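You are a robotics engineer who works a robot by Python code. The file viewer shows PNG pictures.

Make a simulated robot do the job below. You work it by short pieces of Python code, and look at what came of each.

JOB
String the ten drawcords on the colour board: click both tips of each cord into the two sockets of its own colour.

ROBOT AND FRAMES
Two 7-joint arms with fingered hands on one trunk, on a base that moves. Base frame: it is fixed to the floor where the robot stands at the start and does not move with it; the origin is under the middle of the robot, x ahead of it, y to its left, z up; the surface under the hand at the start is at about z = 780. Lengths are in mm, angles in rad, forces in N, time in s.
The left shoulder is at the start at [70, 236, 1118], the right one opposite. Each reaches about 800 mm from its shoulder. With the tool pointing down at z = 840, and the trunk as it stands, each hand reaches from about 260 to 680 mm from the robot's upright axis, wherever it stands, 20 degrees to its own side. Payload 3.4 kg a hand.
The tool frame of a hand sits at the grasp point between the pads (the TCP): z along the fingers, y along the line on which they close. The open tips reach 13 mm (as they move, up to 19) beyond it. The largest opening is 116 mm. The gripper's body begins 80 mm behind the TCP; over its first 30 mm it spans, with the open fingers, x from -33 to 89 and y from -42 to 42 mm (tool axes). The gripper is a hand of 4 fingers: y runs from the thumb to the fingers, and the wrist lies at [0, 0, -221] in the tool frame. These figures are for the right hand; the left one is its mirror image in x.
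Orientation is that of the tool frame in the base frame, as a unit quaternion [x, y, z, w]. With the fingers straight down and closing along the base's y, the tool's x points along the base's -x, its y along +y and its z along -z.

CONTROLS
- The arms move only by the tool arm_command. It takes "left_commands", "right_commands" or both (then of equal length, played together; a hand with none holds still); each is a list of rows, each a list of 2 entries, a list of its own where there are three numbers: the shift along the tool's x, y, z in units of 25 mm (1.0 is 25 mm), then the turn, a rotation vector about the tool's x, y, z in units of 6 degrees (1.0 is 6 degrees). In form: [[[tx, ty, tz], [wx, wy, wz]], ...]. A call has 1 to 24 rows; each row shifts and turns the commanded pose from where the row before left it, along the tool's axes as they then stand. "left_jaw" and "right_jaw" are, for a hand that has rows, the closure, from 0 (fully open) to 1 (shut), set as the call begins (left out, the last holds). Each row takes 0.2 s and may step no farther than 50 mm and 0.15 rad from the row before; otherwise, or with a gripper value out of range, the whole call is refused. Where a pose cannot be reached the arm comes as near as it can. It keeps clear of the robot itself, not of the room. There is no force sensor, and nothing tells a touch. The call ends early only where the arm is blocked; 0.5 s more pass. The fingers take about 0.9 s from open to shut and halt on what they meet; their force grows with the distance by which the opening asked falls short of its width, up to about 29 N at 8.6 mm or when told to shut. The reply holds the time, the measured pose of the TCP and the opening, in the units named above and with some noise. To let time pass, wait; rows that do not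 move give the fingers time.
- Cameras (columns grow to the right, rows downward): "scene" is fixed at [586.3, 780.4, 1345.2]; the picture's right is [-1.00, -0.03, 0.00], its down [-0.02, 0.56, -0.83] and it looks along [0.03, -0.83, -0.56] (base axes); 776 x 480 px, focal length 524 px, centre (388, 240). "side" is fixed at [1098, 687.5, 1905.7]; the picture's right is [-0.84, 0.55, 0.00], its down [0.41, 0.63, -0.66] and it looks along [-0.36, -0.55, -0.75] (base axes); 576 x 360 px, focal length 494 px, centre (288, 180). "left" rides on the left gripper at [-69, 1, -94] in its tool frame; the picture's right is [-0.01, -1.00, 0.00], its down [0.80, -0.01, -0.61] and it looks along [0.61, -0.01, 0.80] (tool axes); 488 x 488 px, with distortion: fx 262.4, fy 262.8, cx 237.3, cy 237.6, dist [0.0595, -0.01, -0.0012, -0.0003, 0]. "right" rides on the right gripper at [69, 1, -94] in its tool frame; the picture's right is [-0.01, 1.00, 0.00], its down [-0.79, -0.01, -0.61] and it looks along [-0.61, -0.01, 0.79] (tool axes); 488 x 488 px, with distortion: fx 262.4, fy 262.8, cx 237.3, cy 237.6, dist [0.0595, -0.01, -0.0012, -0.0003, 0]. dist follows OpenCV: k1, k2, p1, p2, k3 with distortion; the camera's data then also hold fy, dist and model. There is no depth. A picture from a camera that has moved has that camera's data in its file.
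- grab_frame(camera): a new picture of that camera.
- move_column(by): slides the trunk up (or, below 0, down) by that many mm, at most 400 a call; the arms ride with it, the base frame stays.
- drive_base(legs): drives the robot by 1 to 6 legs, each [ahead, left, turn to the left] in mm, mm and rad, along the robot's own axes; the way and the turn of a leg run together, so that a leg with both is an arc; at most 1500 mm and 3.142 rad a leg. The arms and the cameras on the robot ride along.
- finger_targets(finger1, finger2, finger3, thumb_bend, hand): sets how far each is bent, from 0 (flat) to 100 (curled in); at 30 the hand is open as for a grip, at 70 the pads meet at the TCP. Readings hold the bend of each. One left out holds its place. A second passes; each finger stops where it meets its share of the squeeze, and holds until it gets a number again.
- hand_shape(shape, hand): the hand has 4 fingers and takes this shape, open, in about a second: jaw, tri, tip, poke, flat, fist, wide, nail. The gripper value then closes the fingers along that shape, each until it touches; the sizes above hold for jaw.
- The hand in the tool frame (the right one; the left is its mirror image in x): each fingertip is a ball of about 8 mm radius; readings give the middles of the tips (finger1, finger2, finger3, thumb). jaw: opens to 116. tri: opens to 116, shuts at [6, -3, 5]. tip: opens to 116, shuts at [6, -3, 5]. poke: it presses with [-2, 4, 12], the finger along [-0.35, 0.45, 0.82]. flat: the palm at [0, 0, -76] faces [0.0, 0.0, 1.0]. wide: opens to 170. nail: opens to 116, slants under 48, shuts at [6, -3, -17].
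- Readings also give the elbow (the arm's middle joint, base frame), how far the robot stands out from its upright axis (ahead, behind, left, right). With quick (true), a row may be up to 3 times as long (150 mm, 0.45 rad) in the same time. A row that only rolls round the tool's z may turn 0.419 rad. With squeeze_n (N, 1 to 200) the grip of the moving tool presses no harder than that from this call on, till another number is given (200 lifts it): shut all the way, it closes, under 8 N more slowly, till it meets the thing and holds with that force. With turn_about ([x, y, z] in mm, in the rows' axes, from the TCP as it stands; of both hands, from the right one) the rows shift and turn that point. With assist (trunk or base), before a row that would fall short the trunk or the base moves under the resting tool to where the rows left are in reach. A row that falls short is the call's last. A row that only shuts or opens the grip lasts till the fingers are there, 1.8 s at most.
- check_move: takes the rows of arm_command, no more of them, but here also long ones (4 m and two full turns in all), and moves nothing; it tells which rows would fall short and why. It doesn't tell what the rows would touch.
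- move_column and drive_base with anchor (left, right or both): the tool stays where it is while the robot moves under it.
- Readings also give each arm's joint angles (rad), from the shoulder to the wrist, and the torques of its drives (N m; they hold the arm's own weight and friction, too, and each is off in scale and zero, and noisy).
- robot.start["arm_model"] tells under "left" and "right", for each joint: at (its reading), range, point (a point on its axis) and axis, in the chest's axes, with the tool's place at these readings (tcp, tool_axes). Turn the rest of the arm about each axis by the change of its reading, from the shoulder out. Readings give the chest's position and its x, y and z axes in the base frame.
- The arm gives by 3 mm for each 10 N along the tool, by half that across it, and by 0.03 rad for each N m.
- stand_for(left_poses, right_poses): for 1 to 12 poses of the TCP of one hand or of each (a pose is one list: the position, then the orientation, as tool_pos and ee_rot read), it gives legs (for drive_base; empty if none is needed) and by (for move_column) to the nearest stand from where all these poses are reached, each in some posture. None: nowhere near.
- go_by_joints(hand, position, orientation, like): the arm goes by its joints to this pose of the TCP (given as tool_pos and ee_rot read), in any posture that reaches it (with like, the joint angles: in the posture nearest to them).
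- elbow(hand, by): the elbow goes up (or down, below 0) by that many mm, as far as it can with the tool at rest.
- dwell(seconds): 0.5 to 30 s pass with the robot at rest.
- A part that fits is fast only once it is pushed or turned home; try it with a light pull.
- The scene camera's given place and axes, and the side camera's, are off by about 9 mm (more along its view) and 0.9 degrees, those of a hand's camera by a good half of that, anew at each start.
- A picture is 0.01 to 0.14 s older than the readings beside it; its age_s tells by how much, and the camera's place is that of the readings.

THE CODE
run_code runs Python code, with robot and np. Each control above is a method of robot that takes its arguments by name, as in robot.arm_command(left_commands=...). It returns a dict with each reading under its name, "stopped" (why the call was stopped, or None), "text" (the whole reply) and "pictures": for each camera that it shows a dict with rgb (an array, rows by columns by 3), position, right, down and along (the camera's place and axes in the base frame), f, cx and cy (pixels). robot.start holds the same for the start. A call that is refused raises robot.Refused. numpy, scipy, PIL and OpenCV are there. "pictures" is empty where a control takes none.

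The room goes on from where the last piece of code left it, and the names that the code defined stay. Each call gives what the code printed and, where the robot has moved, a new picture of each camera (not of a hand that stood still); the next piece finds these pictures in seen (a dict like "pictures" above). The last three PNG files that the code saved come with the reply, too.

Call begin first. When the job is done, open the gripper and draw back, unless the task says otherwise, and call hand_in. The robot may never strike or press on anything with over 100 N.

Request:
begin()

```text
The code runs in /workdir/runs/start0.
clock: 0.0
left_tool_pos: [436.3, 74.4, 1042.2]
left_ee_rot: [0.0, 1.0, 0.0, -0.002]
left_gripper_width: 115.9
left_shape: jaw
left_bend: [30.0, 30.0, 30.0, 30.0]
left_fingertips: [[-18.6, 66.3, 4.8], [19.2, 66.7, 4.8], [19.2, -65.6, 5.0], [-18.7, -66.0, 4.7]]
left_joint angles: [1.765, 0.499, -1.346, 1.705, -1.353, 1.857, -0.314]
left_joint torques: [11.71, -0.03, 6.64, -0.23, -0.02, -0.01, 0.08]
left_elbow: [316.8, 343.1, 1173.4]
right_tool_pos: [386.9, -276.4, 1110.4]
right_ee_rot: [0.001, 1.0, 0.001, -0.001]
right_gripper_width: 116.0
right_shape: jaw
right_bend: [30.0, 30.0, 30.0, 30.0]
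right_fingertips: [[18.6, 65.9, 4.3], [-19.1, 66.2, 4.5], [-19.5, -66.0, 4.6], [19.5, -66.1, 4.8]]
right_joint angles: [-0.093, 2.358, 0.456, 1.908, -0.738, 1.55, 2.129]
right_joint torques: [6.33, 5.22, 4.14, -4.06, -0.01, 0.06, -0.03]
right_elbow: [114.6, -419.6, 1317.9]
trunk travel left (down, up): [-625.0, 315.0]
robot x, y, heading: [-4.4, -2.2, 0.001]
stands out: [532.0, 263.0, 408.0, 498.0]
chest position: [3.2, -1.6, 1117.8]
chest axes: [[1.0, 0.0, -0.0024], [0.0, 1.0, 0.0006], [0.0024, -0.0006, 1.0]]
at 0 s; pictures: scene, right, left, side
```

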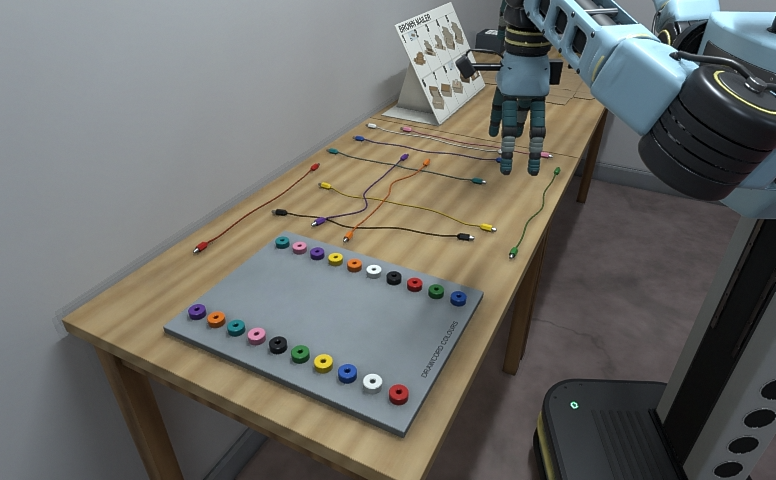

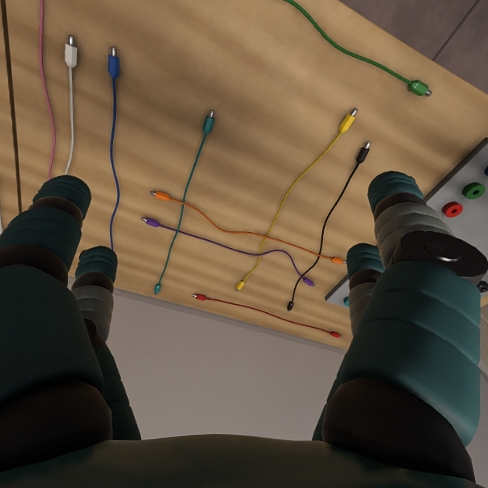

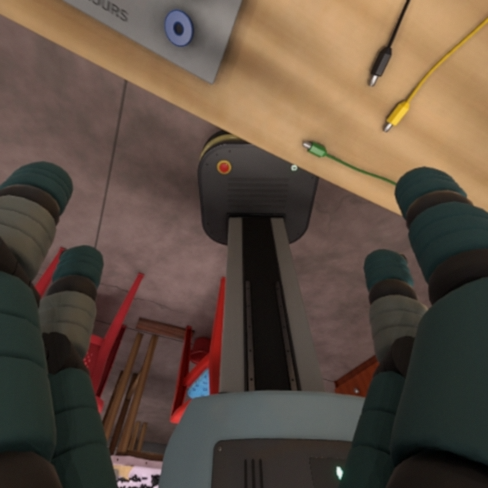

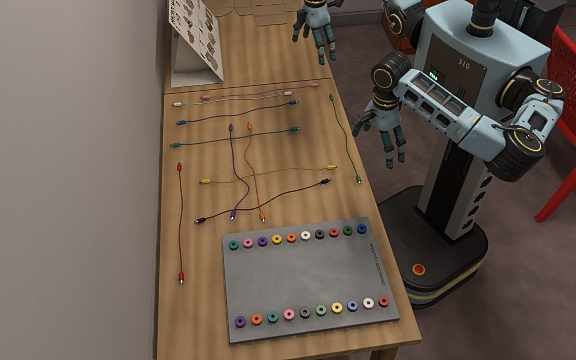

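```python
import numpy as np, cv2, json
from PIL import Image
from scipy.spatial.transform import Rotation as Rot
np.set_printoptions(precision=3, suppress=True, linewidth=150)
S=robot.start
print(S.keys())
for k,v in S['pictures'].items():
    print(k,{a:(b if a!='rgb' else b.shape) for a,b in v.items()})
print(json.dumps(S['arm_model'],default=lambda o:np.array(o).tolist()))
def save(img,name,scale=1,crop=None):
    if crop is not None:
        x0,y0,x1,y1=crop; img=img[y0:y1,x0:x1]
    if scale!=1: img=cv2.resize(img,None,fx=scale,fy=scale,interpolation=cv2.INTER_CUBIC)
    Image.fromarray(img).save(name)
save(S['pictures']['scene']['rgb'],'a.png',3,(140,100,600,450))
save(S['pictures']['side']['rgb'],'b.png',4,(140,70,430,355))
save(S['pictures']['right']['rgb'],'c.png',2.5)
```

```text
dict_keys(['stopped', 'text', 'clock', 'left_tool_pos', 'left_ee_rot', 'left_gripper_width', 'left_shape', 'left_bend', 'left_fingertips', 'left_joint angles', 'left_joint torques', 'left_elbow', 'right_tool_pos', 'right_ee_rot', 'right_gripper_width', 'right_shape', 'right_bend', 'right_fingertips', 'right_joint angles', 'right_joint torques', 'right_elbow', 'trunk travel left (down, up)', 'robot x, y, heading', 'stands out', 'chest position', 'chest axes', 'pictures', 'arm_model'])
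scene {'position': array([ 586.3,  780.4, 1345.2]), 'right': array([-1.   , -0.032,  0.   ]), 'down': array([-0.018,  0.556, -0.831]), 'along': array([ 0.026, -0.83 , -0.557]), 'f': 524.3, 'cx': 388.0, 'cy': 240.0, 'age_s': 0.042, 'rgb': (480, 776, 3)}
right {'position': array([ 316.1, -276.9, 1204.4]), 'right': array([0.012, 1.   , 0.001]), 'down': array([ 0.795, -0.01 ,  0.606]), 'along': array([ 0.606, -0.006, -0.795]), 'f': 262.4, 'cx': 237.3, 'cy': 237.6, 'fy': 262.8, 'dist': array([ 0.059, -0.01 , -0.001, -0.   ,  0.   ]), 'model': 'radial', 'age_s': 0.03, 'rgb': (488, 488, 3)}
left {'position': array([ 505.9,   78.2, 1136.6]), 'right': array([ 0.01 , -1.   , -0.001]), 'down': array([-0.794, -0.009,  0.608]), 'along': array([-0.608, -0.005, -0.794]), 'f': 262.4, 'cx': 237.3, 'cy': 237.6, 'fy': 262.8, 'dist': array([ 0.059, -0.01 , -0.001, -0.   ,  0.   ]), 'model': 'radial', 'age_s': 0.03, 'rgb': (488, 488, 3)}
side {'position': array([1098. ,  687.5, 1905.7]), 'right': array([-0.837,  0.547,  0.   ]), 'down': array([ 0.412,  0.632, -0.656]), 'along': array([-0.359, -0.55 , -0.754]), 'f': 494.5, 'cx': 288.0, 'cy': 180.0, 'age_s': 0.025, 'rgb': (360, 576, 3)}
{"left": {"at": [1.76418, 0.49916, -1.34652, 1.70519, -1.35315, 1.85686, -0.31381], "range": [[-1.15192, 2.96706], [-0.40143, 2.56563], [-2.56563, 2.56563], [0.03491, 2.51327], [-2.86234, 2.86234], [-2.00713, 2.00713], [-3.00197, 3.00197]], "point": [[67.3, 169.9, 0.1], [67.3, 236.8, 0.1], [138.0, 276.1, 14.1], [314.7, 343.2, 55.6], [369.5, 264.9, 89.2], [430.4, 76.7, 147.8], [430.6, 76.6, 92.8]], "axis": [[0.0, -1.0, 0.0006], [-0.1945, 0.0006, 0.9809], [-0.8612, -0.4787, -0.1704], [0.294, -0.1959, -0.9355], [-0.2953, 0.9123, -0.2839], [0.9511, 0.3089, 0.0034], [-0.0038, 0.0006, 1.0]], "slides": [false, false,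 false, false, false, false, false], "tcp": [431.3, 76.5, -73.6], "tool_axes": [[-1.0, -0.0003, -0.0038], [-0.0003, 1.0, -0.0006], [0.0038, -0.0006, -1.0]]}, "right": {"at": [-0.09268, 2.35829, 0.45623, 1.9073, -0.7374, 1.5495, 2.1286], "range": [[-1.15192, 2.96706], [-0.40143, 2.56563], [-2.56563, 2.56563], [0.03491, 2.51327], [-2.86234, 2.86234], [-2.00713, 2.00713], [-3.00197, 3.00197]], "point": [[67.3, -168.5, 0.4], [67.3, -235.4, 0.4], [72.5, -293.2, 58.3], [111.2, -419.3, 200.1], [204.2, -384.2, 219.7], [379.4, -275.3, 216.0], [379.7, -275.3, 161.0]], "axis": [[0.0, -1.0, 0.0006], [-0.9959, 0.0001, 0.0901], [0.0639, -0.7051, 0.7062], [-0.3816, 0.6366, 0.6702], [0.8493, 0.5276, -0.0175], [-0.5277, 0.8494, -0.0028], [0.0047, -0.0004, -1.0]], "slides": [false, false, false, false, false, false, false], "tcp": [380.5, -275.4, -5.4], "tool_axes": [[-1.0, 0.0019, -0.0047], [0.0019, 1.0, -0.0004], [0.0047, -0.0004, -1.0]]}}
at 0 s; pictures: a.png, b.png, c.png
```

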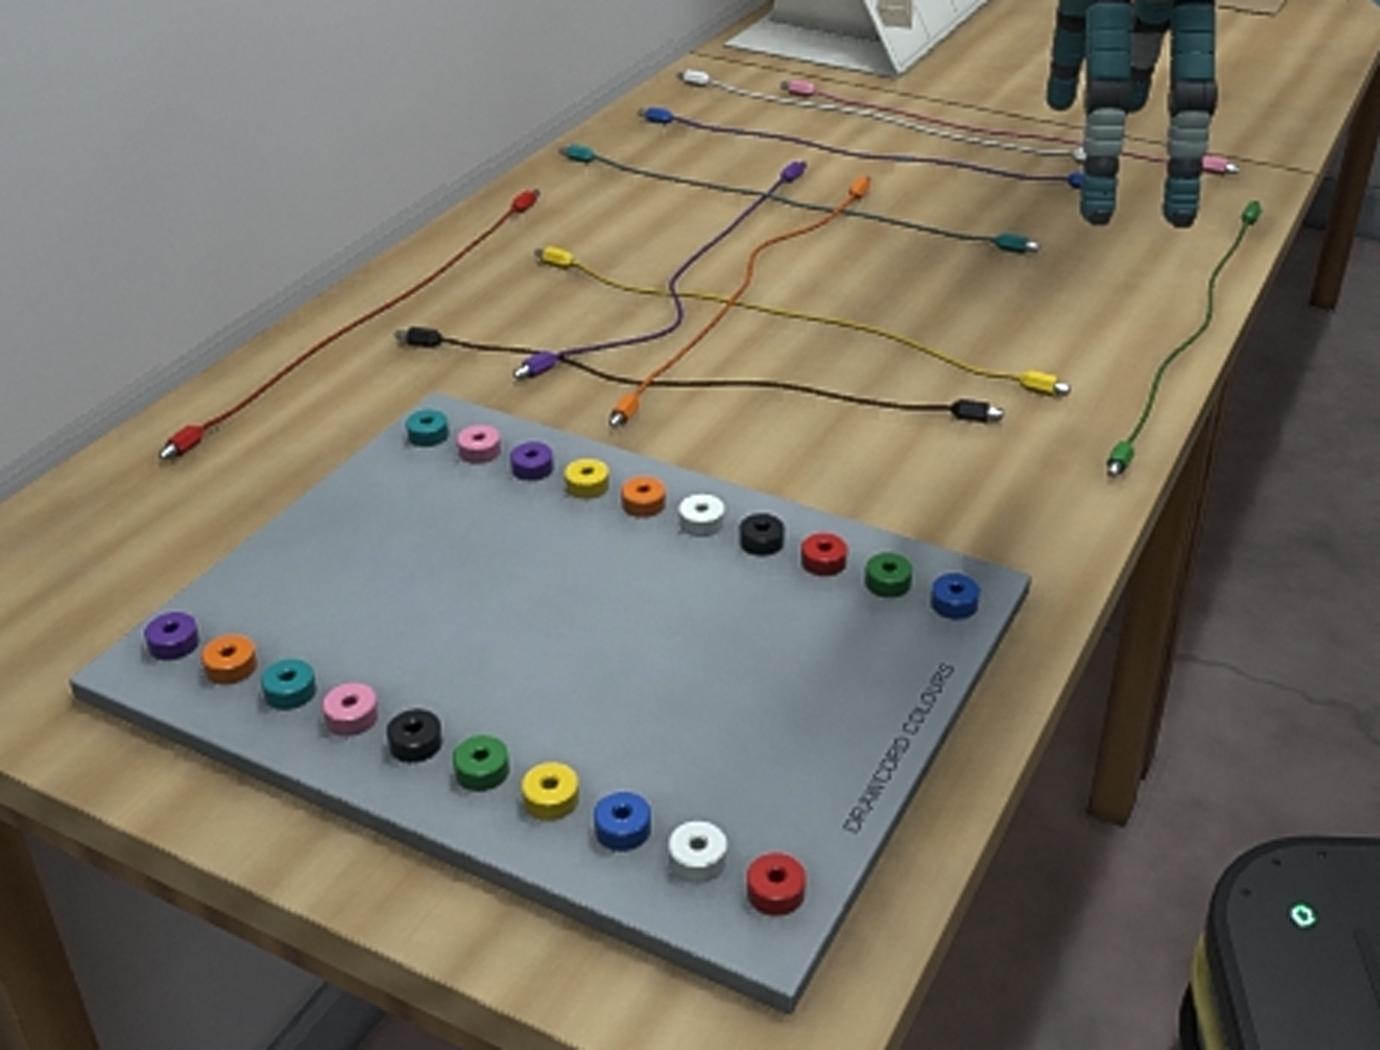

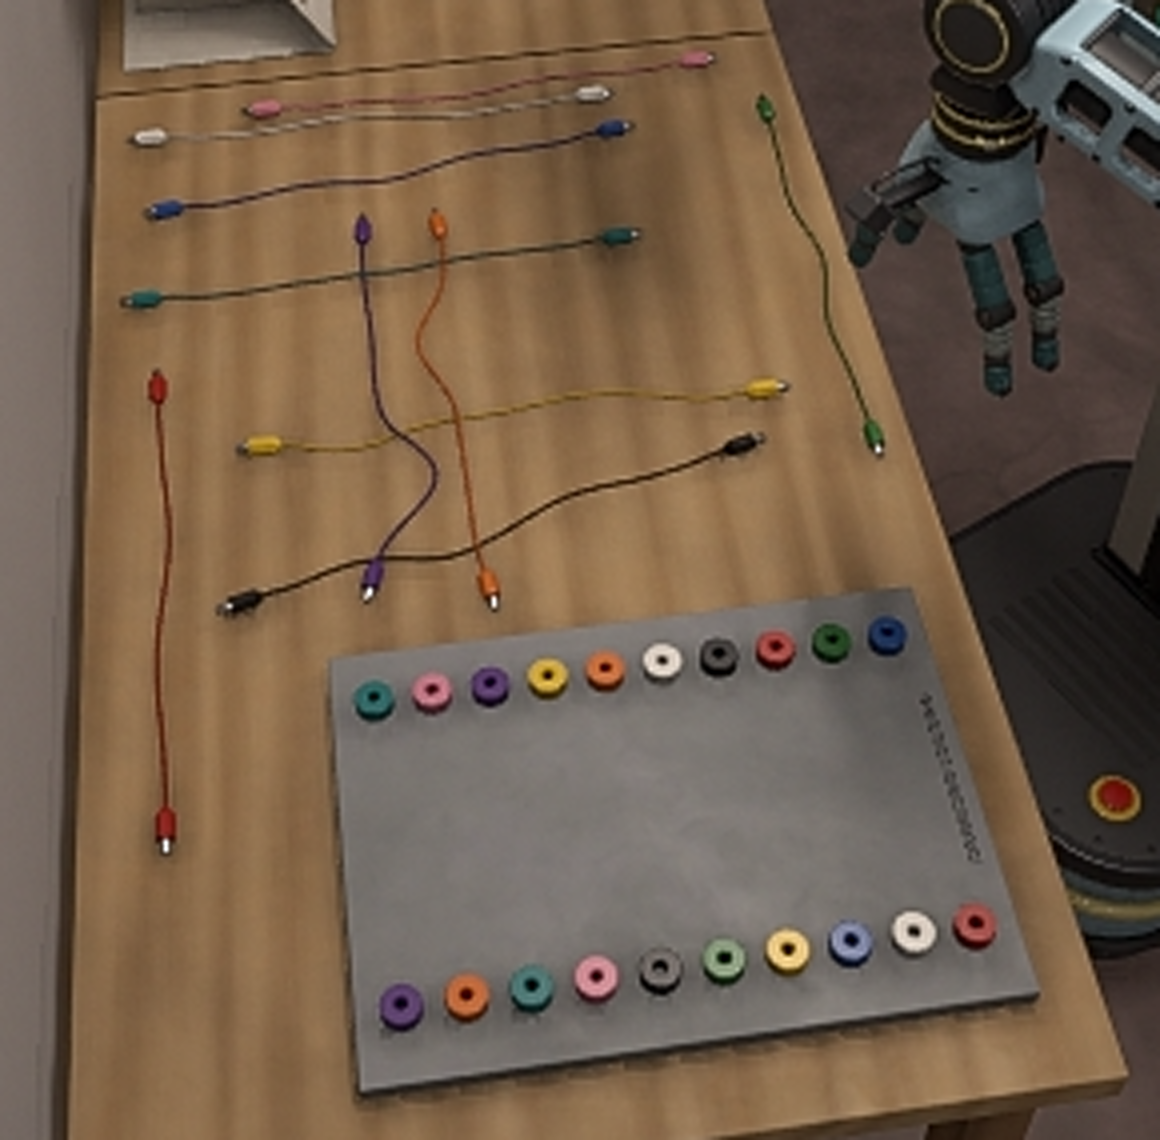

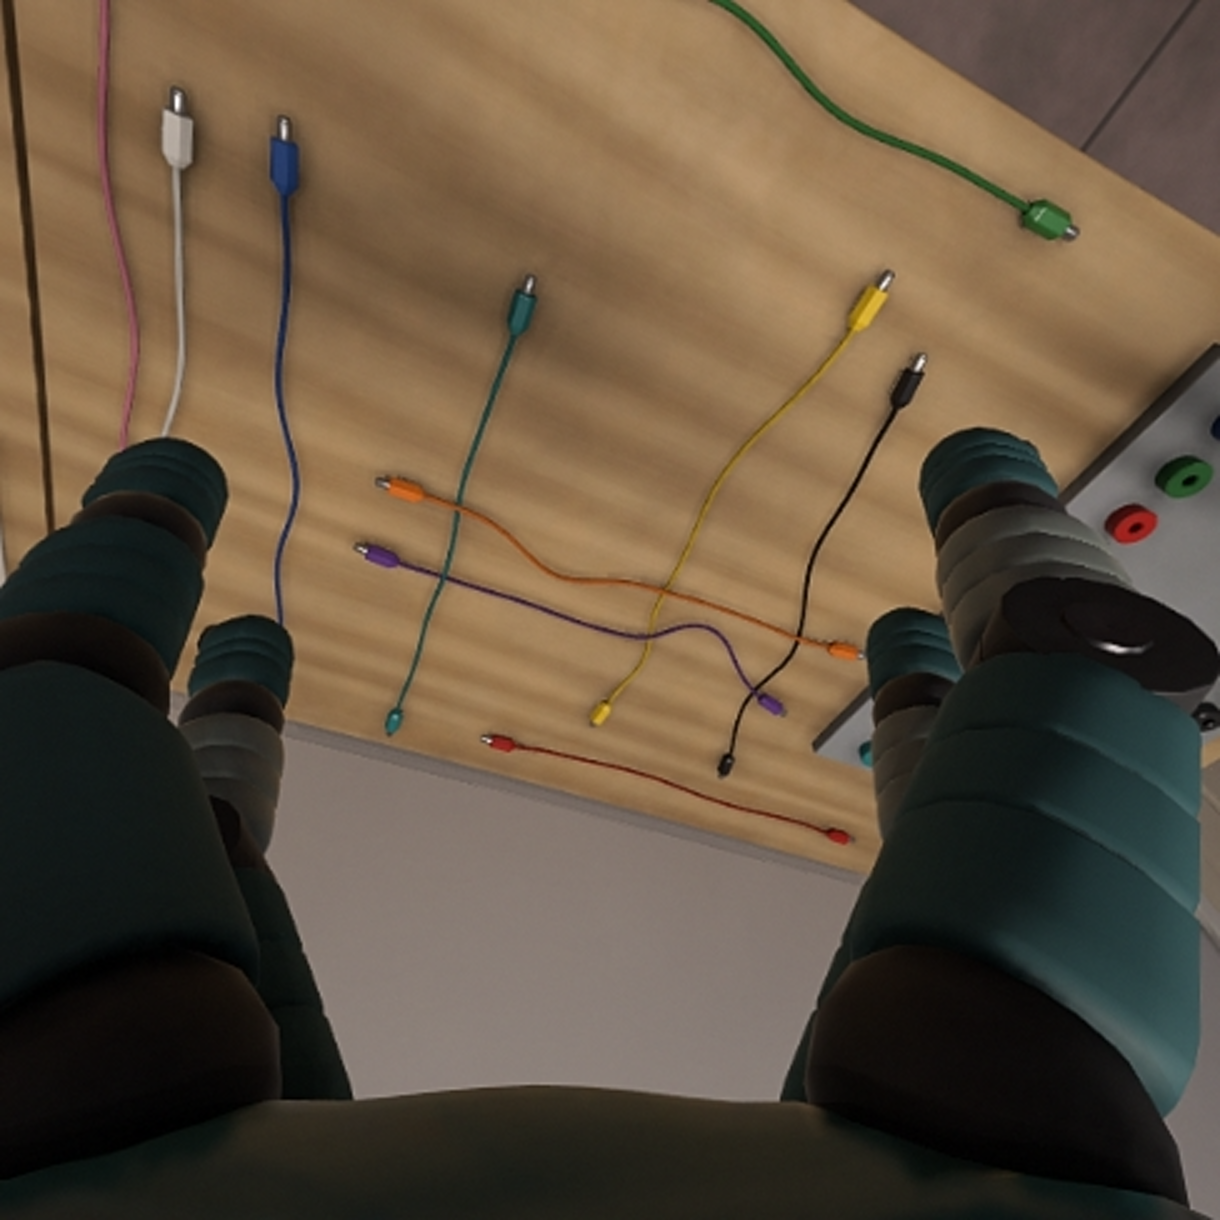

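```python
def ray(p,u,v):
    if 'dist' in p and p.get('dist') is not None:
        K=np.array([[p['f'],0,p['cx']],[0,p.get('fy',p['f']),p['cy']],[0,0,1]])
        x,y=cv2.undistortPoints(np.array([[[u,v]]],float),K,np.array(p['dist'],float))[0,0]
    else:
        x=(u-p['cx'])/p['f']; y=(v-p['cy'])/p['f']
    d=np.array(p['along'])+x*np.array(p['right'])+y*np.array(p['down'])
    return np.array(p['position'],float), d/np.linalg.norm(d)
def onz(p,u,v,z):
    o,d=ray(p,u,v); return o+d*(z-o[2])/d[2]
def proj(p,X):
    X=np.atleast_2d(np.array(X,float))-np.array(p['position'])
    c=np.stack([X@p['right'],X@p['down'],X@p['along']],1)
    if 'dist' in p and p.get('dist') is not None:
        K=np.array([[p['f'],0,p['cx']],[0,p.get('fy',p['f']),p['cy']],[0,0,1]])
        return cv2.projectPoints(c,np.zeros(3),np.zeros(3),K,np.array(p['dist'],float))[0][:,0]
    return np.stack([p['cx']+p['f']*c[:,0]/c[:,2],p['cy']+p['f']*c[:,1]/c[:,2]],1)
def tri(rays):
    A=np.zeros((3,3));b=np.zeros(3)
    for o,d in rays:
        M=np.eye(3)-np.outer(d,d);A+=M;b+=M@o
    X=np.linalg.solve(A,b)
    return X,[float(np.linalg.norm(np.cross(X-o,d))) for o,d in rays]
P=S['pictures']
sc=lambda u,v:(140+u/3,100+v/3)
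sd=lambda u,v:(140+u/4,70+v/4)
pairs={'A teal':((427,421),(374,697)),'A blue':((955,589),(886,634)),'B purple':((171,628),(401,1003)),'B red':((776,876),(975,923)),
'red1':((185,440),(165,826)),'red2':((525,201),(157,388)),'green1':((1121,456),(874,436)),'green2':((1252,212),(765,108)),'pink1':((1216,164),(695,60)),'white far':((696,77),(150,137)),
'tablecorner':((-228,660),(70,1180))}
for k,(a,b) in pairs.items():
    print(k,tri([ray(P['scene'],*sc(*a)),ray(P['side'],*sd(*b))]))
def ortho(p,x0,x1,y0,y1,z,res=1.0):
    # top view: up = +x, left = +y
    xs=np.arange(x1,x0,-res); ys=np.arange(y1,y0,-res)
    X,Y=np.meshgrid(xs,ys,indexing='ij')
    uv=proj(p,np.stack([X.ravel(),Y.ravel(),np.full(X.size,z)],1)).reshape(X.shape+(2,)).astype(np.float32)
    return cv2.remap(p['rgb'],uv[...,0],uv[...,1],cv2.INTER_CUBIC)
def grid(im,x0,x1,y0,y1,res,step=100):
    im=im.copy()
    for x in range(int(np.ceil(x0/step))*step,int(x1),step):
        r=int((x1-x)/res); cv2.line(im,(0,r),(im.shape[1],r),(255,255,255),1); cv2.putText(im,str(x),(2,r-2),0,0.45,(0,255,255),1)
    for y in range(int(np.ceil(y0/step))*step,int(y1),step):
        c=int((y1-y)/res); cv2.line(im,(c,0),(c,im.shape[0]),(255,255,255),1); cv2.putText(im,str(y),(c+2,12),0,0.45,(0,255,255),1)
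    return im
b=(0,1200,-800,600)
save(grid(ortho(P['side'],*b,785),*b,1),'a.png')
save(grid(ortho(P['scene'],*b,785),*b,1),'b.png')
```

```text
A teal (array([811.912, -12.821, 801.898]), [7.440254636339155, 7.44025463633905])
A blue (array([498.437, 138.464, 805.875]), [4.415391101318145, 4.415391101318177])
B purple (array([904.303, 185.549, 804.363]), [8.417156257687392, 8.417156257687358])
B red (array([590.322, 337.042, 810.92 ]), [5.180199971589863, 5.180199971589873])
red1 (array([967.531, -13.474, 782.548]), [8.88197273673901, 8.881972736739103])
red2 (array([ 806.871, -371.575,  776.596]), [7.889537589686329, 7.889537589686187])
green1 (array([381.639, -18.287, 785.35 ]), [3.0706286306370636, 3.0706286306372306])
green2 (array([ 214.497, -381.471,  775.12 ]), [2.7758652801042962, 2.7758652801042607])
pink1 (array([ 224.682, -473.407,  773.981]), [4.340414578163967, 4.340414578163735])
white far (array([ 683.735, -650.841,  774.01 ]), [7.805894411645879, 7.8058944116458395])
tablecorner (array([1118.084,  174.276,  777.794]), [3.2312886059031642, 3.231288605903441])
at 0 s; pictures: a.png, b.png
```

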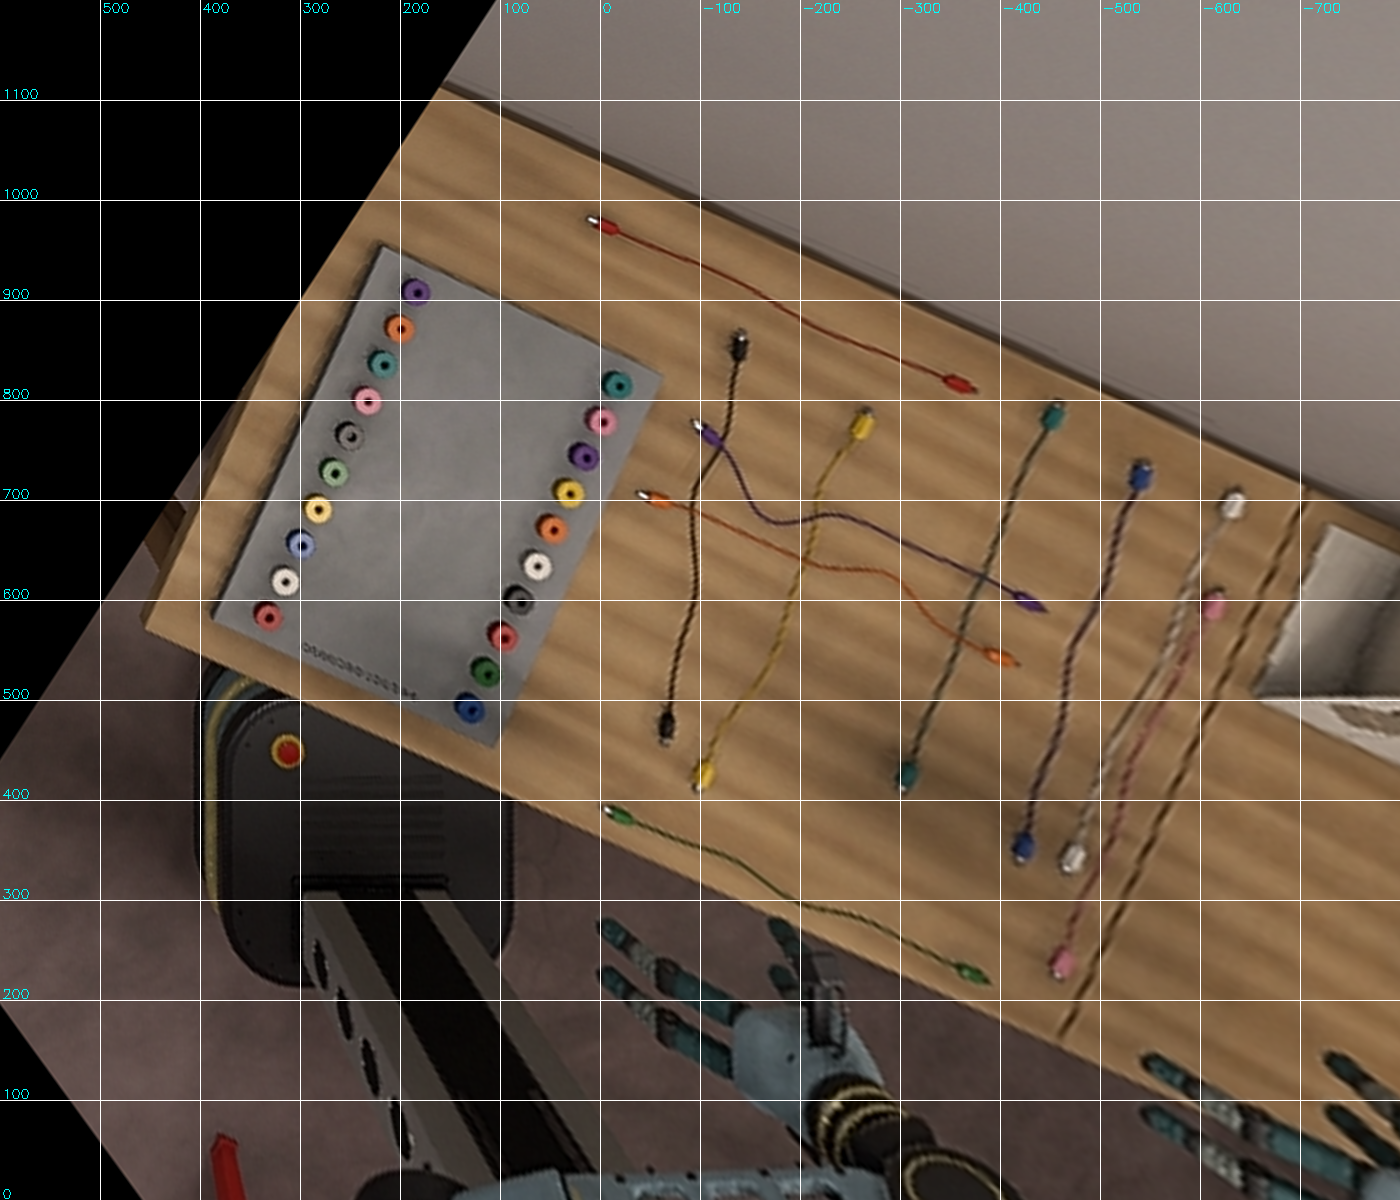

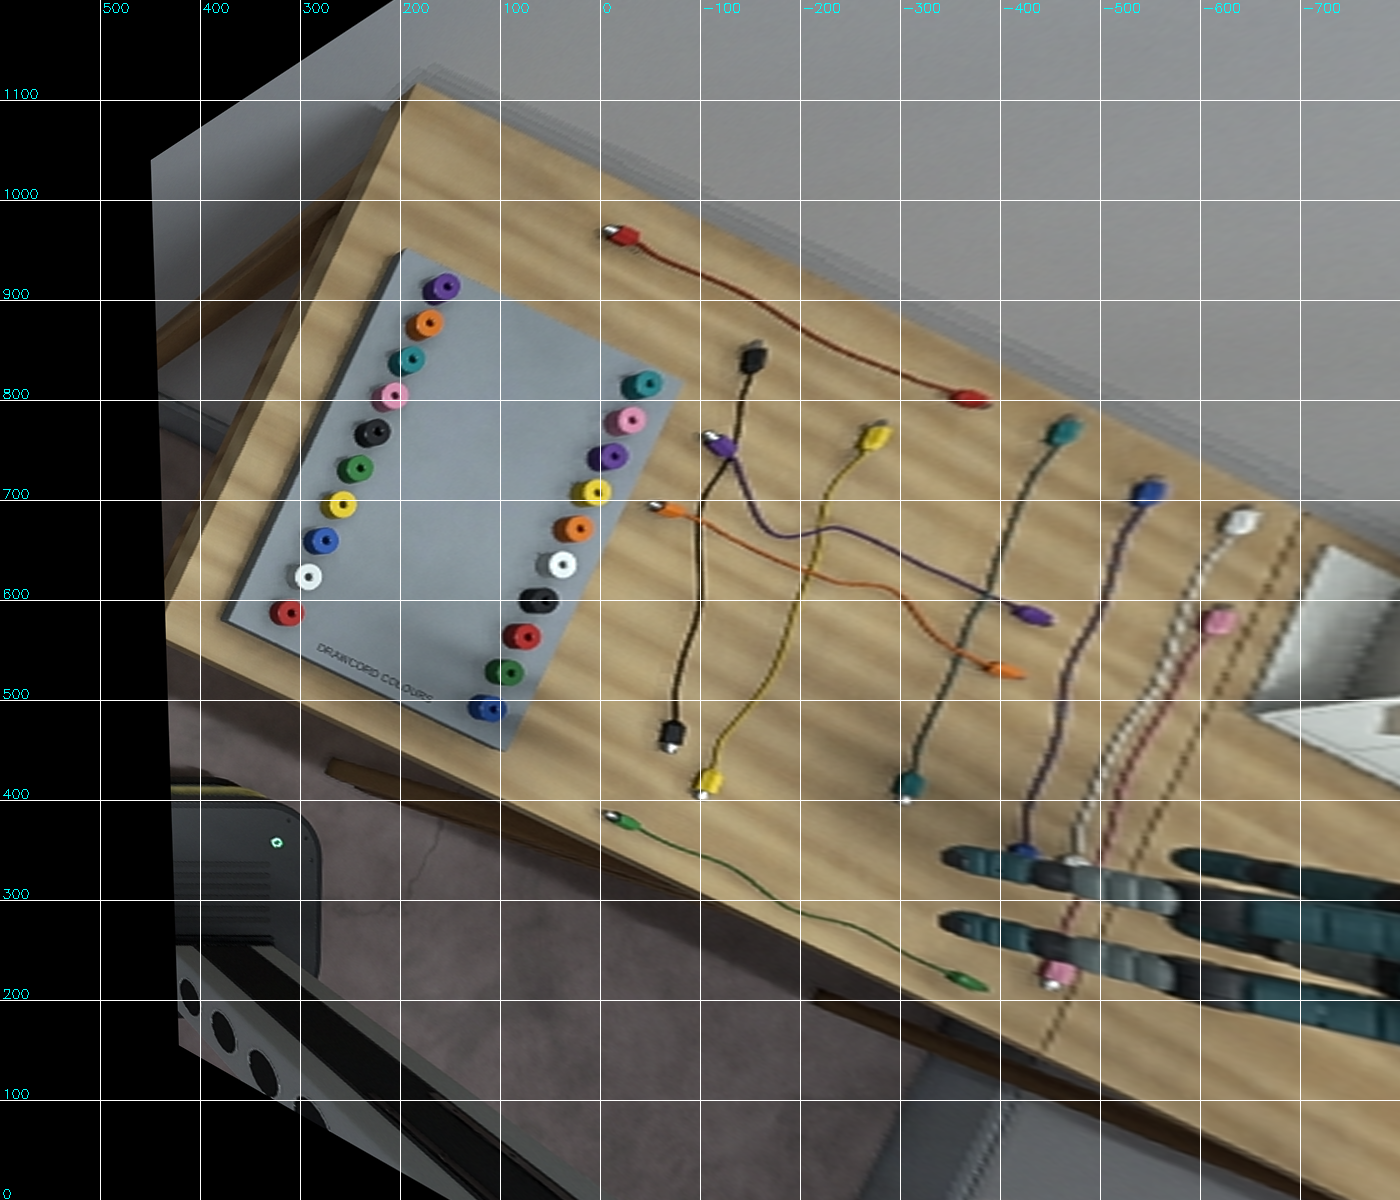

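```python
import time,datetime
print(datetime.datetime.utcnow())
ims=[]
for sh in ['tip','nail','tri']:
    r=robot.hand_shape(shape=sh,hand='right')
    print(sh,r['right_gripper_width'],r['right_bend'],r['right_fingertips'])
    for j in [0.6,0.85]:
        r=robot.arm_command(right_commands=[[[0,0,0],[0,0,0]]],right_jaw=j)
        print('  ',j,r['right_gripper_width'],r['right_bend'],r['right_fingertips'],r['clock'], list(r['pictures'].keys()))
    ims.append(robot.grab_frame(camera='right')['pictures']['right']['rgb'])
save(np.hstack(ims),'a.png')
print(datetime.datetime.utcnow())
print(r['text'])
```

```text
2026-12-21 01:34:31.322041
tip 116.0 [30.0, 30.0, 30.0, 30.0] [[18.6, 65.9, 4.3], [-19.1, 66.2, 4.5], [-19.5, -66.0, 4.6], [19.5, -66.1, 4.8]]
   0.6 45.8 [54.0, 54.0, 54.0, 54.0] [[18.8, 31.6, 4.6], [-19.0, 31.0, 5.8], [-18.8, -30.9, 5.6], [18.9, -31.0, 4.7]] 3.6 []
   0.85 16.8 [65.0, 65.0, 65.0, 64.0] [[19.2, 15.5, 4.2], [-18.9, 15.0, 4.7], [-19.3, -14.7, 3.2], [19.2, -16.0, 4.1]] 5.0 []
nail 116.3 [31.0, 31.0, 31.0, 30.0] [[18.9, 63.7, 6.2], [-19.0, 64.3, 5.5], [-19.6, -65.8, 4.8], [19.2, -64.8, 5.0]]
   0.6 46.2 [58.0, 59.0, 59.0, 48.0] [[19.9, 28.7, -13.4], [-19.7, 27.7, -13.9], [-18.8, -28.2, -14.0], [19.1, -28.4, -13.8]] 8.1 []
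   0.85 16.8 [72.0, 72.0, 72.0, 48.0] [[18.9, 14.0, -19.6], [-18.9, 13.7, -19.4], [-20.1, -14.3, -19.2], [19.3, -16.0, -20.0]] 9.2 []
tri 114.3 [32.0, 32.0, 32.0, 30.0] [[19.6, 62.9, 3.8], [-18.6, 62.9, 4.6], [-18.6, -63.2, 4.4], [19.6, -65.6, 5.4]]
   0.6 46.8 [54.0, 54.0, 54.0, 54.0] [[19.0, 31.3, 4.7], [-19.7, 30.8, 3.7], [-18.8, -30.9, 3.7], [19.1, -31.2, 4.0]] 12.2 []
   0.85 17.0 [65.0, 65.0, 65.0, 64.0] [[18.8, 15.5, 4.0], [-19.3, 14.7, 4.7], [-19.3, -14.4, 4.1], [19.7, -16.0, 4.3]] 13.4 []
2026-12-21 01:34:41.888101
clock: 13.4
left_tool_pos: [436.4, 74.7, 1041.7]
left_ee_rot: [0.0, 1.0, 0.001, -0.002]
left_gripper_width: 115.9
left_shape: jaw
left_bend: [30.0, 30.0, 30.0, 30.0]
left_fingertips: [[-18.6, 66.3, 4.8], [19.2, 66.7, 4.8], [19.2, -65.6, 5.0], [-18.7, -66.0, 4.7]]
left_joint angles: [1.763, 0.499, -1.347, 1.705, -1.353, 1.857, -0.314]
left_joint torques: [11.68, -0.15, 6.81, -0.35, -0.02, 0.0, 0.07]
left_elbow: [317.7, 341.8, 1172.4]
right_tool_pos: [384.3, -275.6, 1112.1]
right_ee_rot: [0.001, 1.0, 0.001, -0.002]
right_gripper_width: 17.0
right_shape: tri
right_bend: [65.0, 65.0, 65.0, 64.0]
right_fingertips: [[18.8, 15.5, 4.0], [-19.3, 14.7, 4.7], [-19.3, -14.4, 4.1], [19.7, -16.0, 4.3]]
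right_joint angles: [-0.089, 2.36, 0.457, 1.908, -0.733, 1.552, 2.129]
right_joint torques: [6.02, 4.66, 4.04, -3.81, -0.02, 0.02, -0.01]
right_elbow: [115.1, -419.5, 1320.0]
right joints allow a turn about the tool's z of: [1.047, -5.411]
trunk travel left (down, up): [-625.0, 315.0]
robot x, y, heading: [-4.4, -2.2, 0.001]
stands out: [532.0, 263.0, 409.0, 498.0]
chest position: [3.2, -1.6, 1117.8]
chest axes: [[1.0, 0.0, -0.0024], [0.0, 1.0, 0.0006], [0.0024, -0.0006, 1.0]]
at 13 s; pictures: scene, right, side, a.png
```

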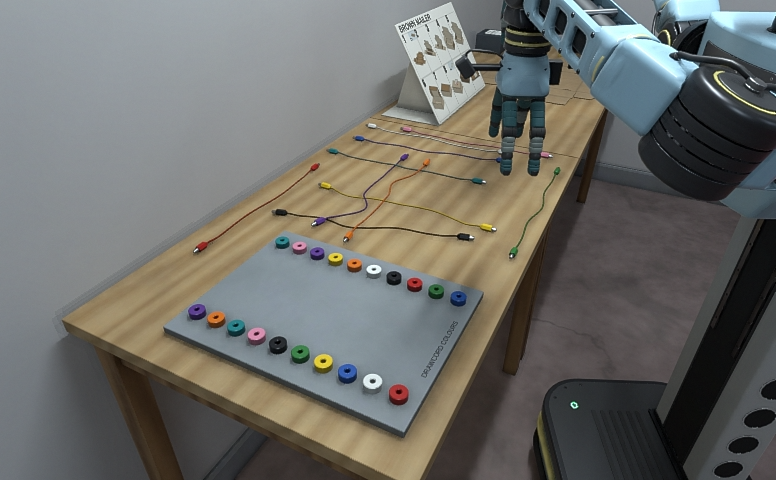

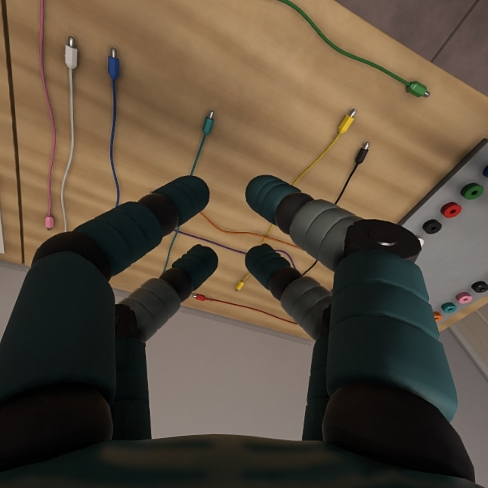

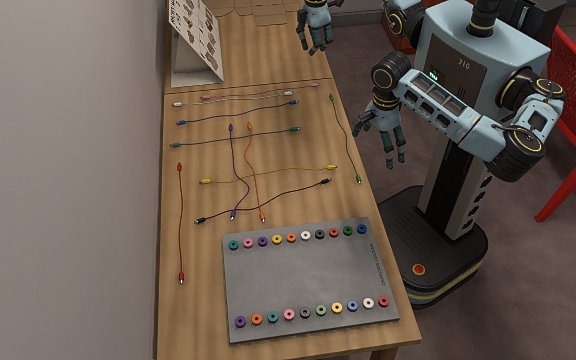

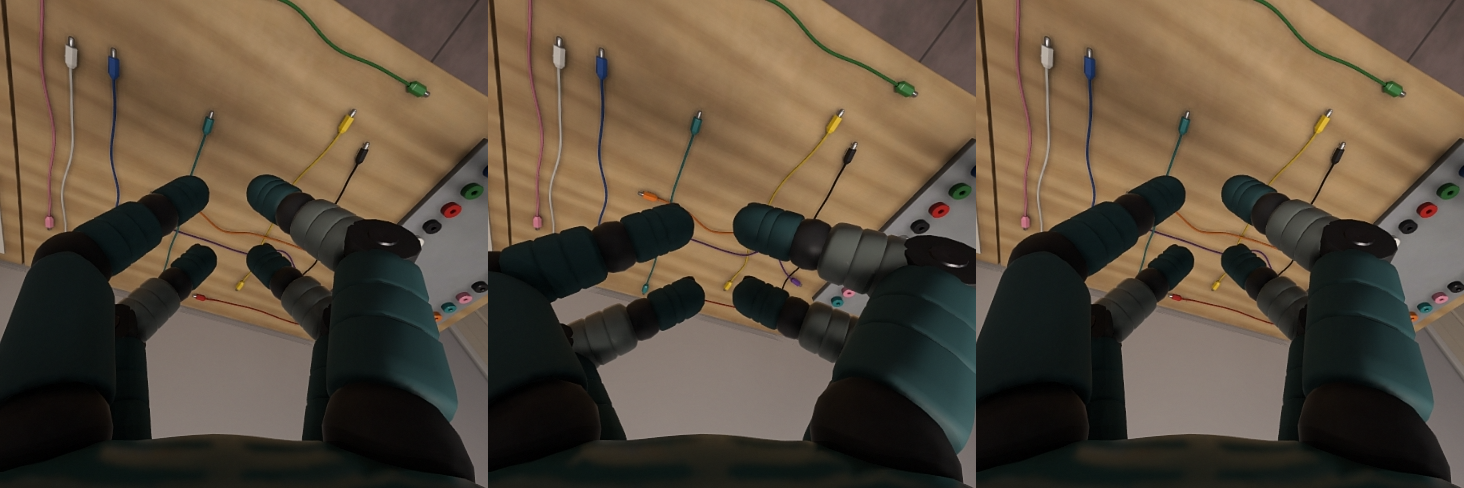

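```python
r=robot.hand_shape(shape='jaw',hand='right')
ims=[]
for b in [0,15,45,60,68,80,90,100]:
    r=robot.finger_targets(finger2=b,finger3=b,hand='right')
    print(b,r['right_gripper_width'],r['right_bend'],r['right_fingertips'],r['right_shape'])
    if b in (0,68,100): ims.append(robot.grab_frame(camera='right')['pictures']['right']['rgb'])
save(np.hstack(ims),'a.png')
```

```text
0 117.2 [30.0, 0.0, 0.0, 29.0] [[18.9, 65.8, 4.4], [-19.2, 92.0, -10.9], [-18.9, -92.0, -11.1], [18.4, -65.5, 5.7]] fingers
15 117.2 [30.0, 14.0, 14.0, 29.0] [[18.9, 65.8, 4.4], [-19.1, 81.5, -2.1], [-18.6, -81.1, -1.9], [18.4, -65.5, 5.7]] fingers
45 117.2 [30.0, 34.0, 34.0, 29.0] [[18.9, 65.8, 4.4], [-18.7, 59.8, 6.3], [-19.0, -60.2, 6.1], [18.4, -65.5, 5.7]] fingers
60 117.2 [30.0, 59.0, 59.0, 29.0] [[18.9, 65.8, 4.4], [-18.9, 24.3, 5.4], [-18.4, -23.6, 6.5], [18.4, -65.5, 5.7]] fingers
68 117.2 [30.0, 68.0, 68.0, 29.0] [[18.9, 65.8, 4.4], [-19.2, 11.2, 5.2], [-19.0, -10.5, 4.2], [18.4, -65.5, 5.7]] fingers
80 117.2 [30.0, 72.0, 72.0, 29.0] [[18.9, 65.8, 4.4], [-18.3, 5.9, 1.9], [-19.8, -5.6, 2.7], [18.4, -65.5, 5.7]] fingers
90 117.2 [30.0, 72.0, 72.0, 29.0] [[18.9, 65.8, 4.4], [-19.5, 5.5, 1.4], [-18.7, -5.6, 1.4], [18.4, -65.5, 5.7]] fingers
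100 117.2 [30.0, 72.0, 72.0, 29.0] [[18.9, 65.8, 4.4], [-19.5, 5.5, 1.4], [-18.7, -5.6, 1.4], [18.4, -65.5, 5.7]] fingers
at 23 s; pictures: scene, right, side, a.png
```

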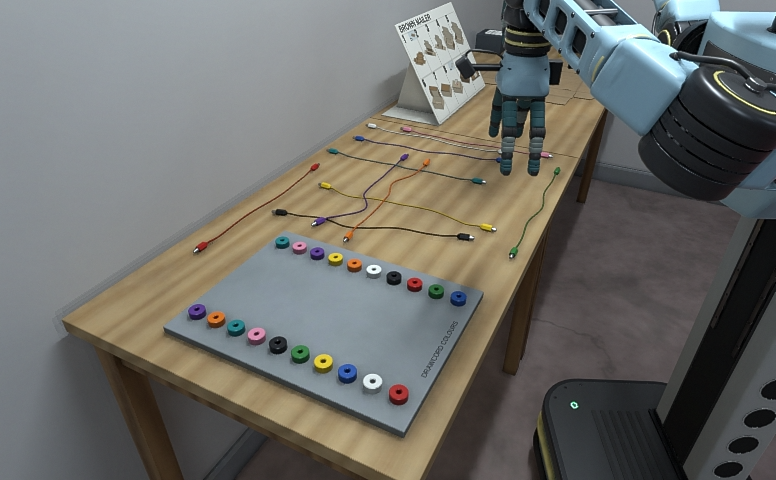

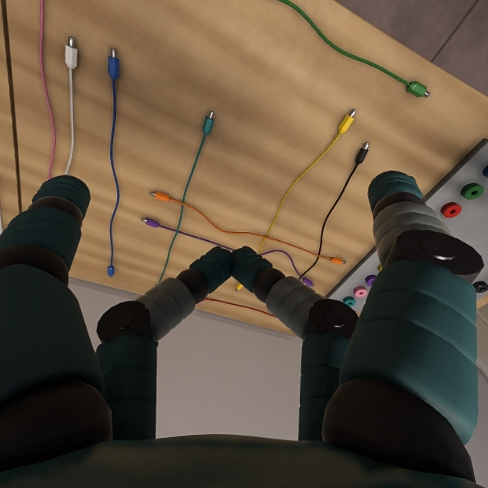

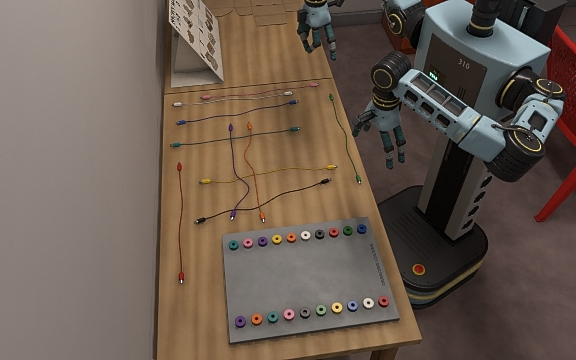

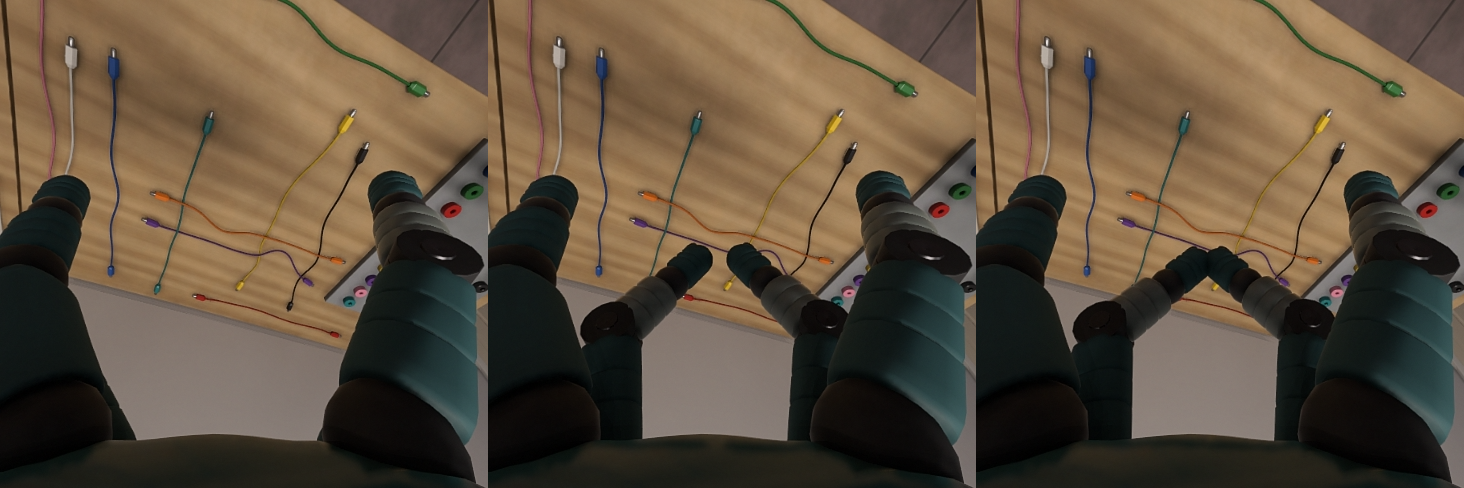

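```python
ims=[]
r=robot.finger_targets(finger2=30,finger3=30,hand='right')
r=robot.finger_targets(finger2=30,finger3=30,hand='right')
for b in [75,80,90,100,100]:
    r=robot.finger_targets(finger2=b,hand='right')
    print(b,r['right_gripper_width'],r['right_bend'],r['right_fingertips'],r['right_shape'])
ims.append(robot.grab_frame(camera='right')['pictures']['right']['rgb'])
for b in [70,80,90,100,100]:
    r=robot.finger_targets(finger3=b,hand='right')
    print(b,r['right_gripper_width'],r['right_bend'],r['right_fingertips'],r['right_shape'])
ims.append(robot.grab_frame(camera='right')['pictures']['right']['rgb'])
for b in [60,65,65]:
    r=robot.finger_targets(finger1=b,thumb_bend=b,hand='right')
    print(b,r['right_gripper_width'],r['right_bend'],r['right_fingertips'],r['right_shape'])
ims.append(robot.grab_frame(camera='right')['pictures']['right']['rgb'])
save(np.hstack(ims),'a.png')
```

```text
75 117.2 [30.0, 66.0, 30.0, 29.0] [[18.9, 65.8, 4.4], [-18.6, 12.3, 8.3], [-19.0, -66.4, 4.9], [18.4, -65.5, 5.7]] fingers
80 117.2 [30.0, 79.0, 30.0, 29.0] [[18.9, 65.8, 4.4], [-19.2, -7.6, -5.1], [-19.0, -66.4, 4.9], [18.4, -65.5, 5.7]] fingers
90 117.2 [30.0, 89.0, 30.0, 29.0] [[18.9, 65.8, 4.4], [-19.4, -17.0, -22.2], [-19.0, -66.4, 4.9], [18.4, -65.5, 5.7]] fingers
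100 117.2 [30.0, 100.0, 30.0, 29.0] [[18.9, 65.8, 4.4], [-18.4, -21.8, -41.4], [-19.0, -66.4, 4.9], [18.4, -65.5, 5.7]] fingers
100 117.2 [30.0, 100.0, 30.0, 29.0] [[18.9, 65.8, 4.4], [-18.4, -21.8, -41.4], [-19.0, -66.4, 4.9], [18.4, -65.5, 5.7]] fingers
70 117.2 [30.0, 99.0, 63.0, 29.0] [[18.9, 65.8, 4.4], [-18.9, -21.2, -41.0], [-18.8, -16.5, 8.3], [18.4, -65.5, 5.7]] fingers
80 117.2 [30.0, 100.0, 77.0, 29.0] [[18.9, 65.8, 4.4], [-19.3, -20.1, -42.1], [-19.1, 1.8, -3.9], [18.4, -65.5, 5.7]] fingers
90 117.2 [30.0, 100.0, 85.0, 29.0] [[18.9, 65.8, 4.4], [-19.2, -19.4, -43.8], [-19.1, 10.6, -16.7], [18.4, -65.5, 5.7]] fingers
100 117.2 [30.0, 100.0, 87.0, 29.0] [[18.9, 65.8, 4.4], [-18.8, -19.2, -45.2], [-18.6, 14.3, -19.7], [18.4, -65.5, 5.7]] fingers
100 117.2 [30.0, 100.0, 87.0, 29.0] [[18.9, 65.8, 4.4], [-18.8, -19.2, -45.2], [-18.7, 12.6, -20.9], [18.4, -65.5, 5.7]] fingers
60 38.0 [54.0, 100.0, 87.0, 60.0] [[19.9, 29.4, 8.5], [-18.8, -19.2, -45.2], [-18.7, 12.6, -20.9], [19.1, -22.4, 3.3]] fingers
65 15.8 [65.0, 100.0, 87.0, 65.0] [[19.2, 15.3, 4.2], [-18.8, -19.2, -45.2], [-18.7, 12.6, -20.9], [19.2, -15.5, 3.8]] fingers
65 15.8 [65.0, 100.0, 87.0, 65.0] [[19.2, 15.3, 4.2], [-18.8, -19.2, -45.2], [-18.7, 12.6, -20.9], [19.2, -15.5, 3.8]] fingers
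at 40 s; pictures: scene, right, side, a.png
```

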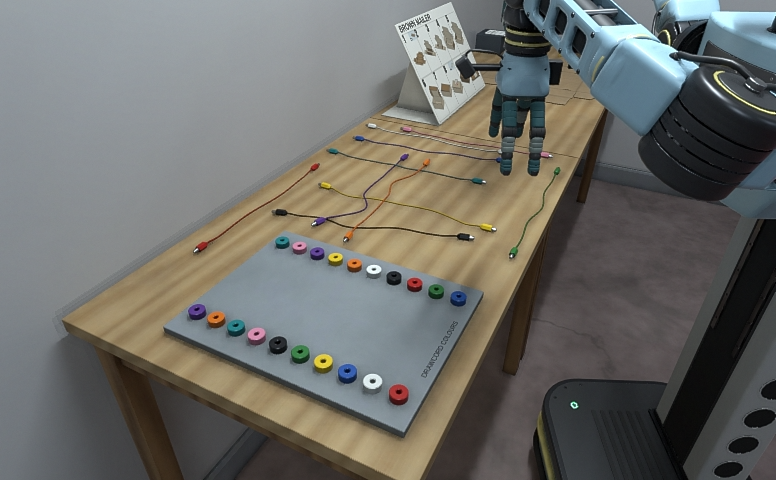

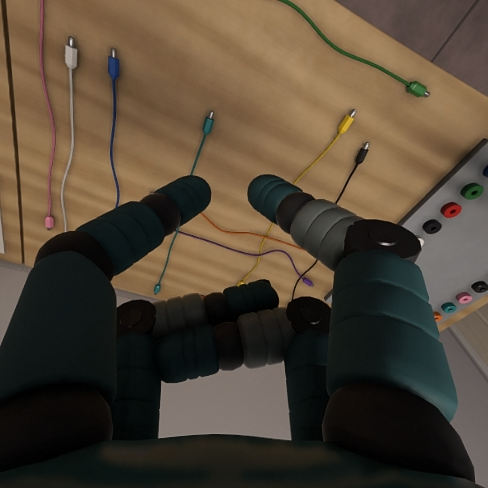

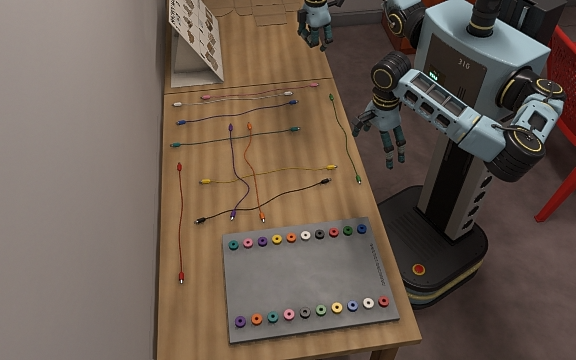

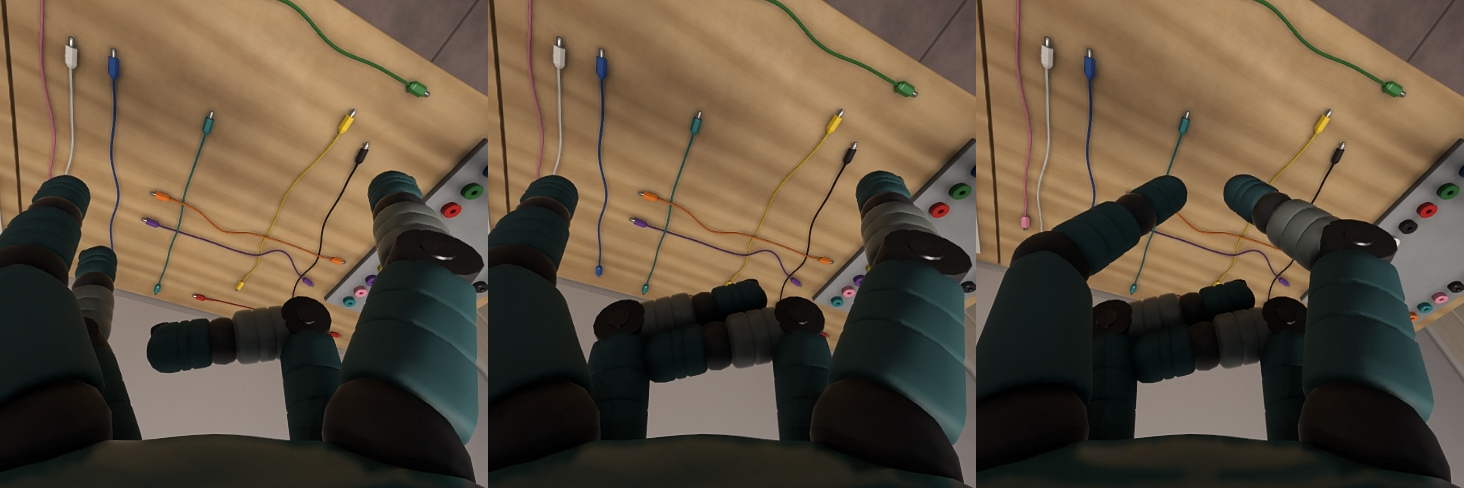

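```python
last={'r':r}
def st():
    last['r']=robot.grab_frame(camera='side'); return last['r']
def pose(h,r=None):
    r=r or last['r']
    return np.array(r[h+'_tool_pos'],float),Rot.from_quat(r[h+'_ee_rot']).as_matrix()
for i in range(4):
    r=st(); print(r['clock'],r['right_tool_pos'],r['right_ee_rot'],r['right_joint angles'],r['robot x, y, heading'])
for i in range(3):
    r=robot.dwell(seconds=0.5); print(r['clock'],r['right_tool_pos'],r['right_ee_rot'],r['right_joint angles'],r['robot x, y, heading'])
for i in range(4):
    r=robot.arm_command(right_commands=[[[0,0,0],[0,0,0]]]); print(r['clock'],r['right_tool_pos'],r['right_ee_rot'],r['right_joint angles'],r['right_bend'])
AM=S['arm_model']
def fk_chest(h,q,pts=False):
    m=AM[h]; R=np.eye(3); t=np.zeros(3); ps=[];ax=[]
    for i in range(7):
        a=np.array(m['axis'][i]);a=a/np.linalg.norm(a);p=np.array(m['point'][i])
        ps.append(R@p+t);ax.append(R@a)
        Ri=Rot.from_rotvec(a*(q[i]-m['at'][i])).as_matrix()
        t=R@(p-Ri@p)+t; R=R@Ri
    T=R@np.array(m['tcp'])+t; Rt=R@np.array(m['tool_axes']).T
    return (T,Rt,np.array(ps),np.array(ax)) if pts else (T,Rt)
for h in ['left','right']:
    T,Rt,ps,ax=fk_chest(h,np.zeros(7),True); print(h,T,'\n',Rt,'\n',np.hstack([ps,ax]))
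print(robot.check_move(right_commands=[[[0,0,1],[0,0,0]]]))
```

```text
Traceback (most recent call last):
  File "code6", line 9, in <module>
    r=st(); print(r['clock'],r['right_tool_pos'],r['right_ee_rot'],r['right_joint angles'],r['robot x, y, heading'])
                  ~^^^^^^^^^
KeyError: 'clock'
at 40 s; pictures: none, as the robot has not moved
```

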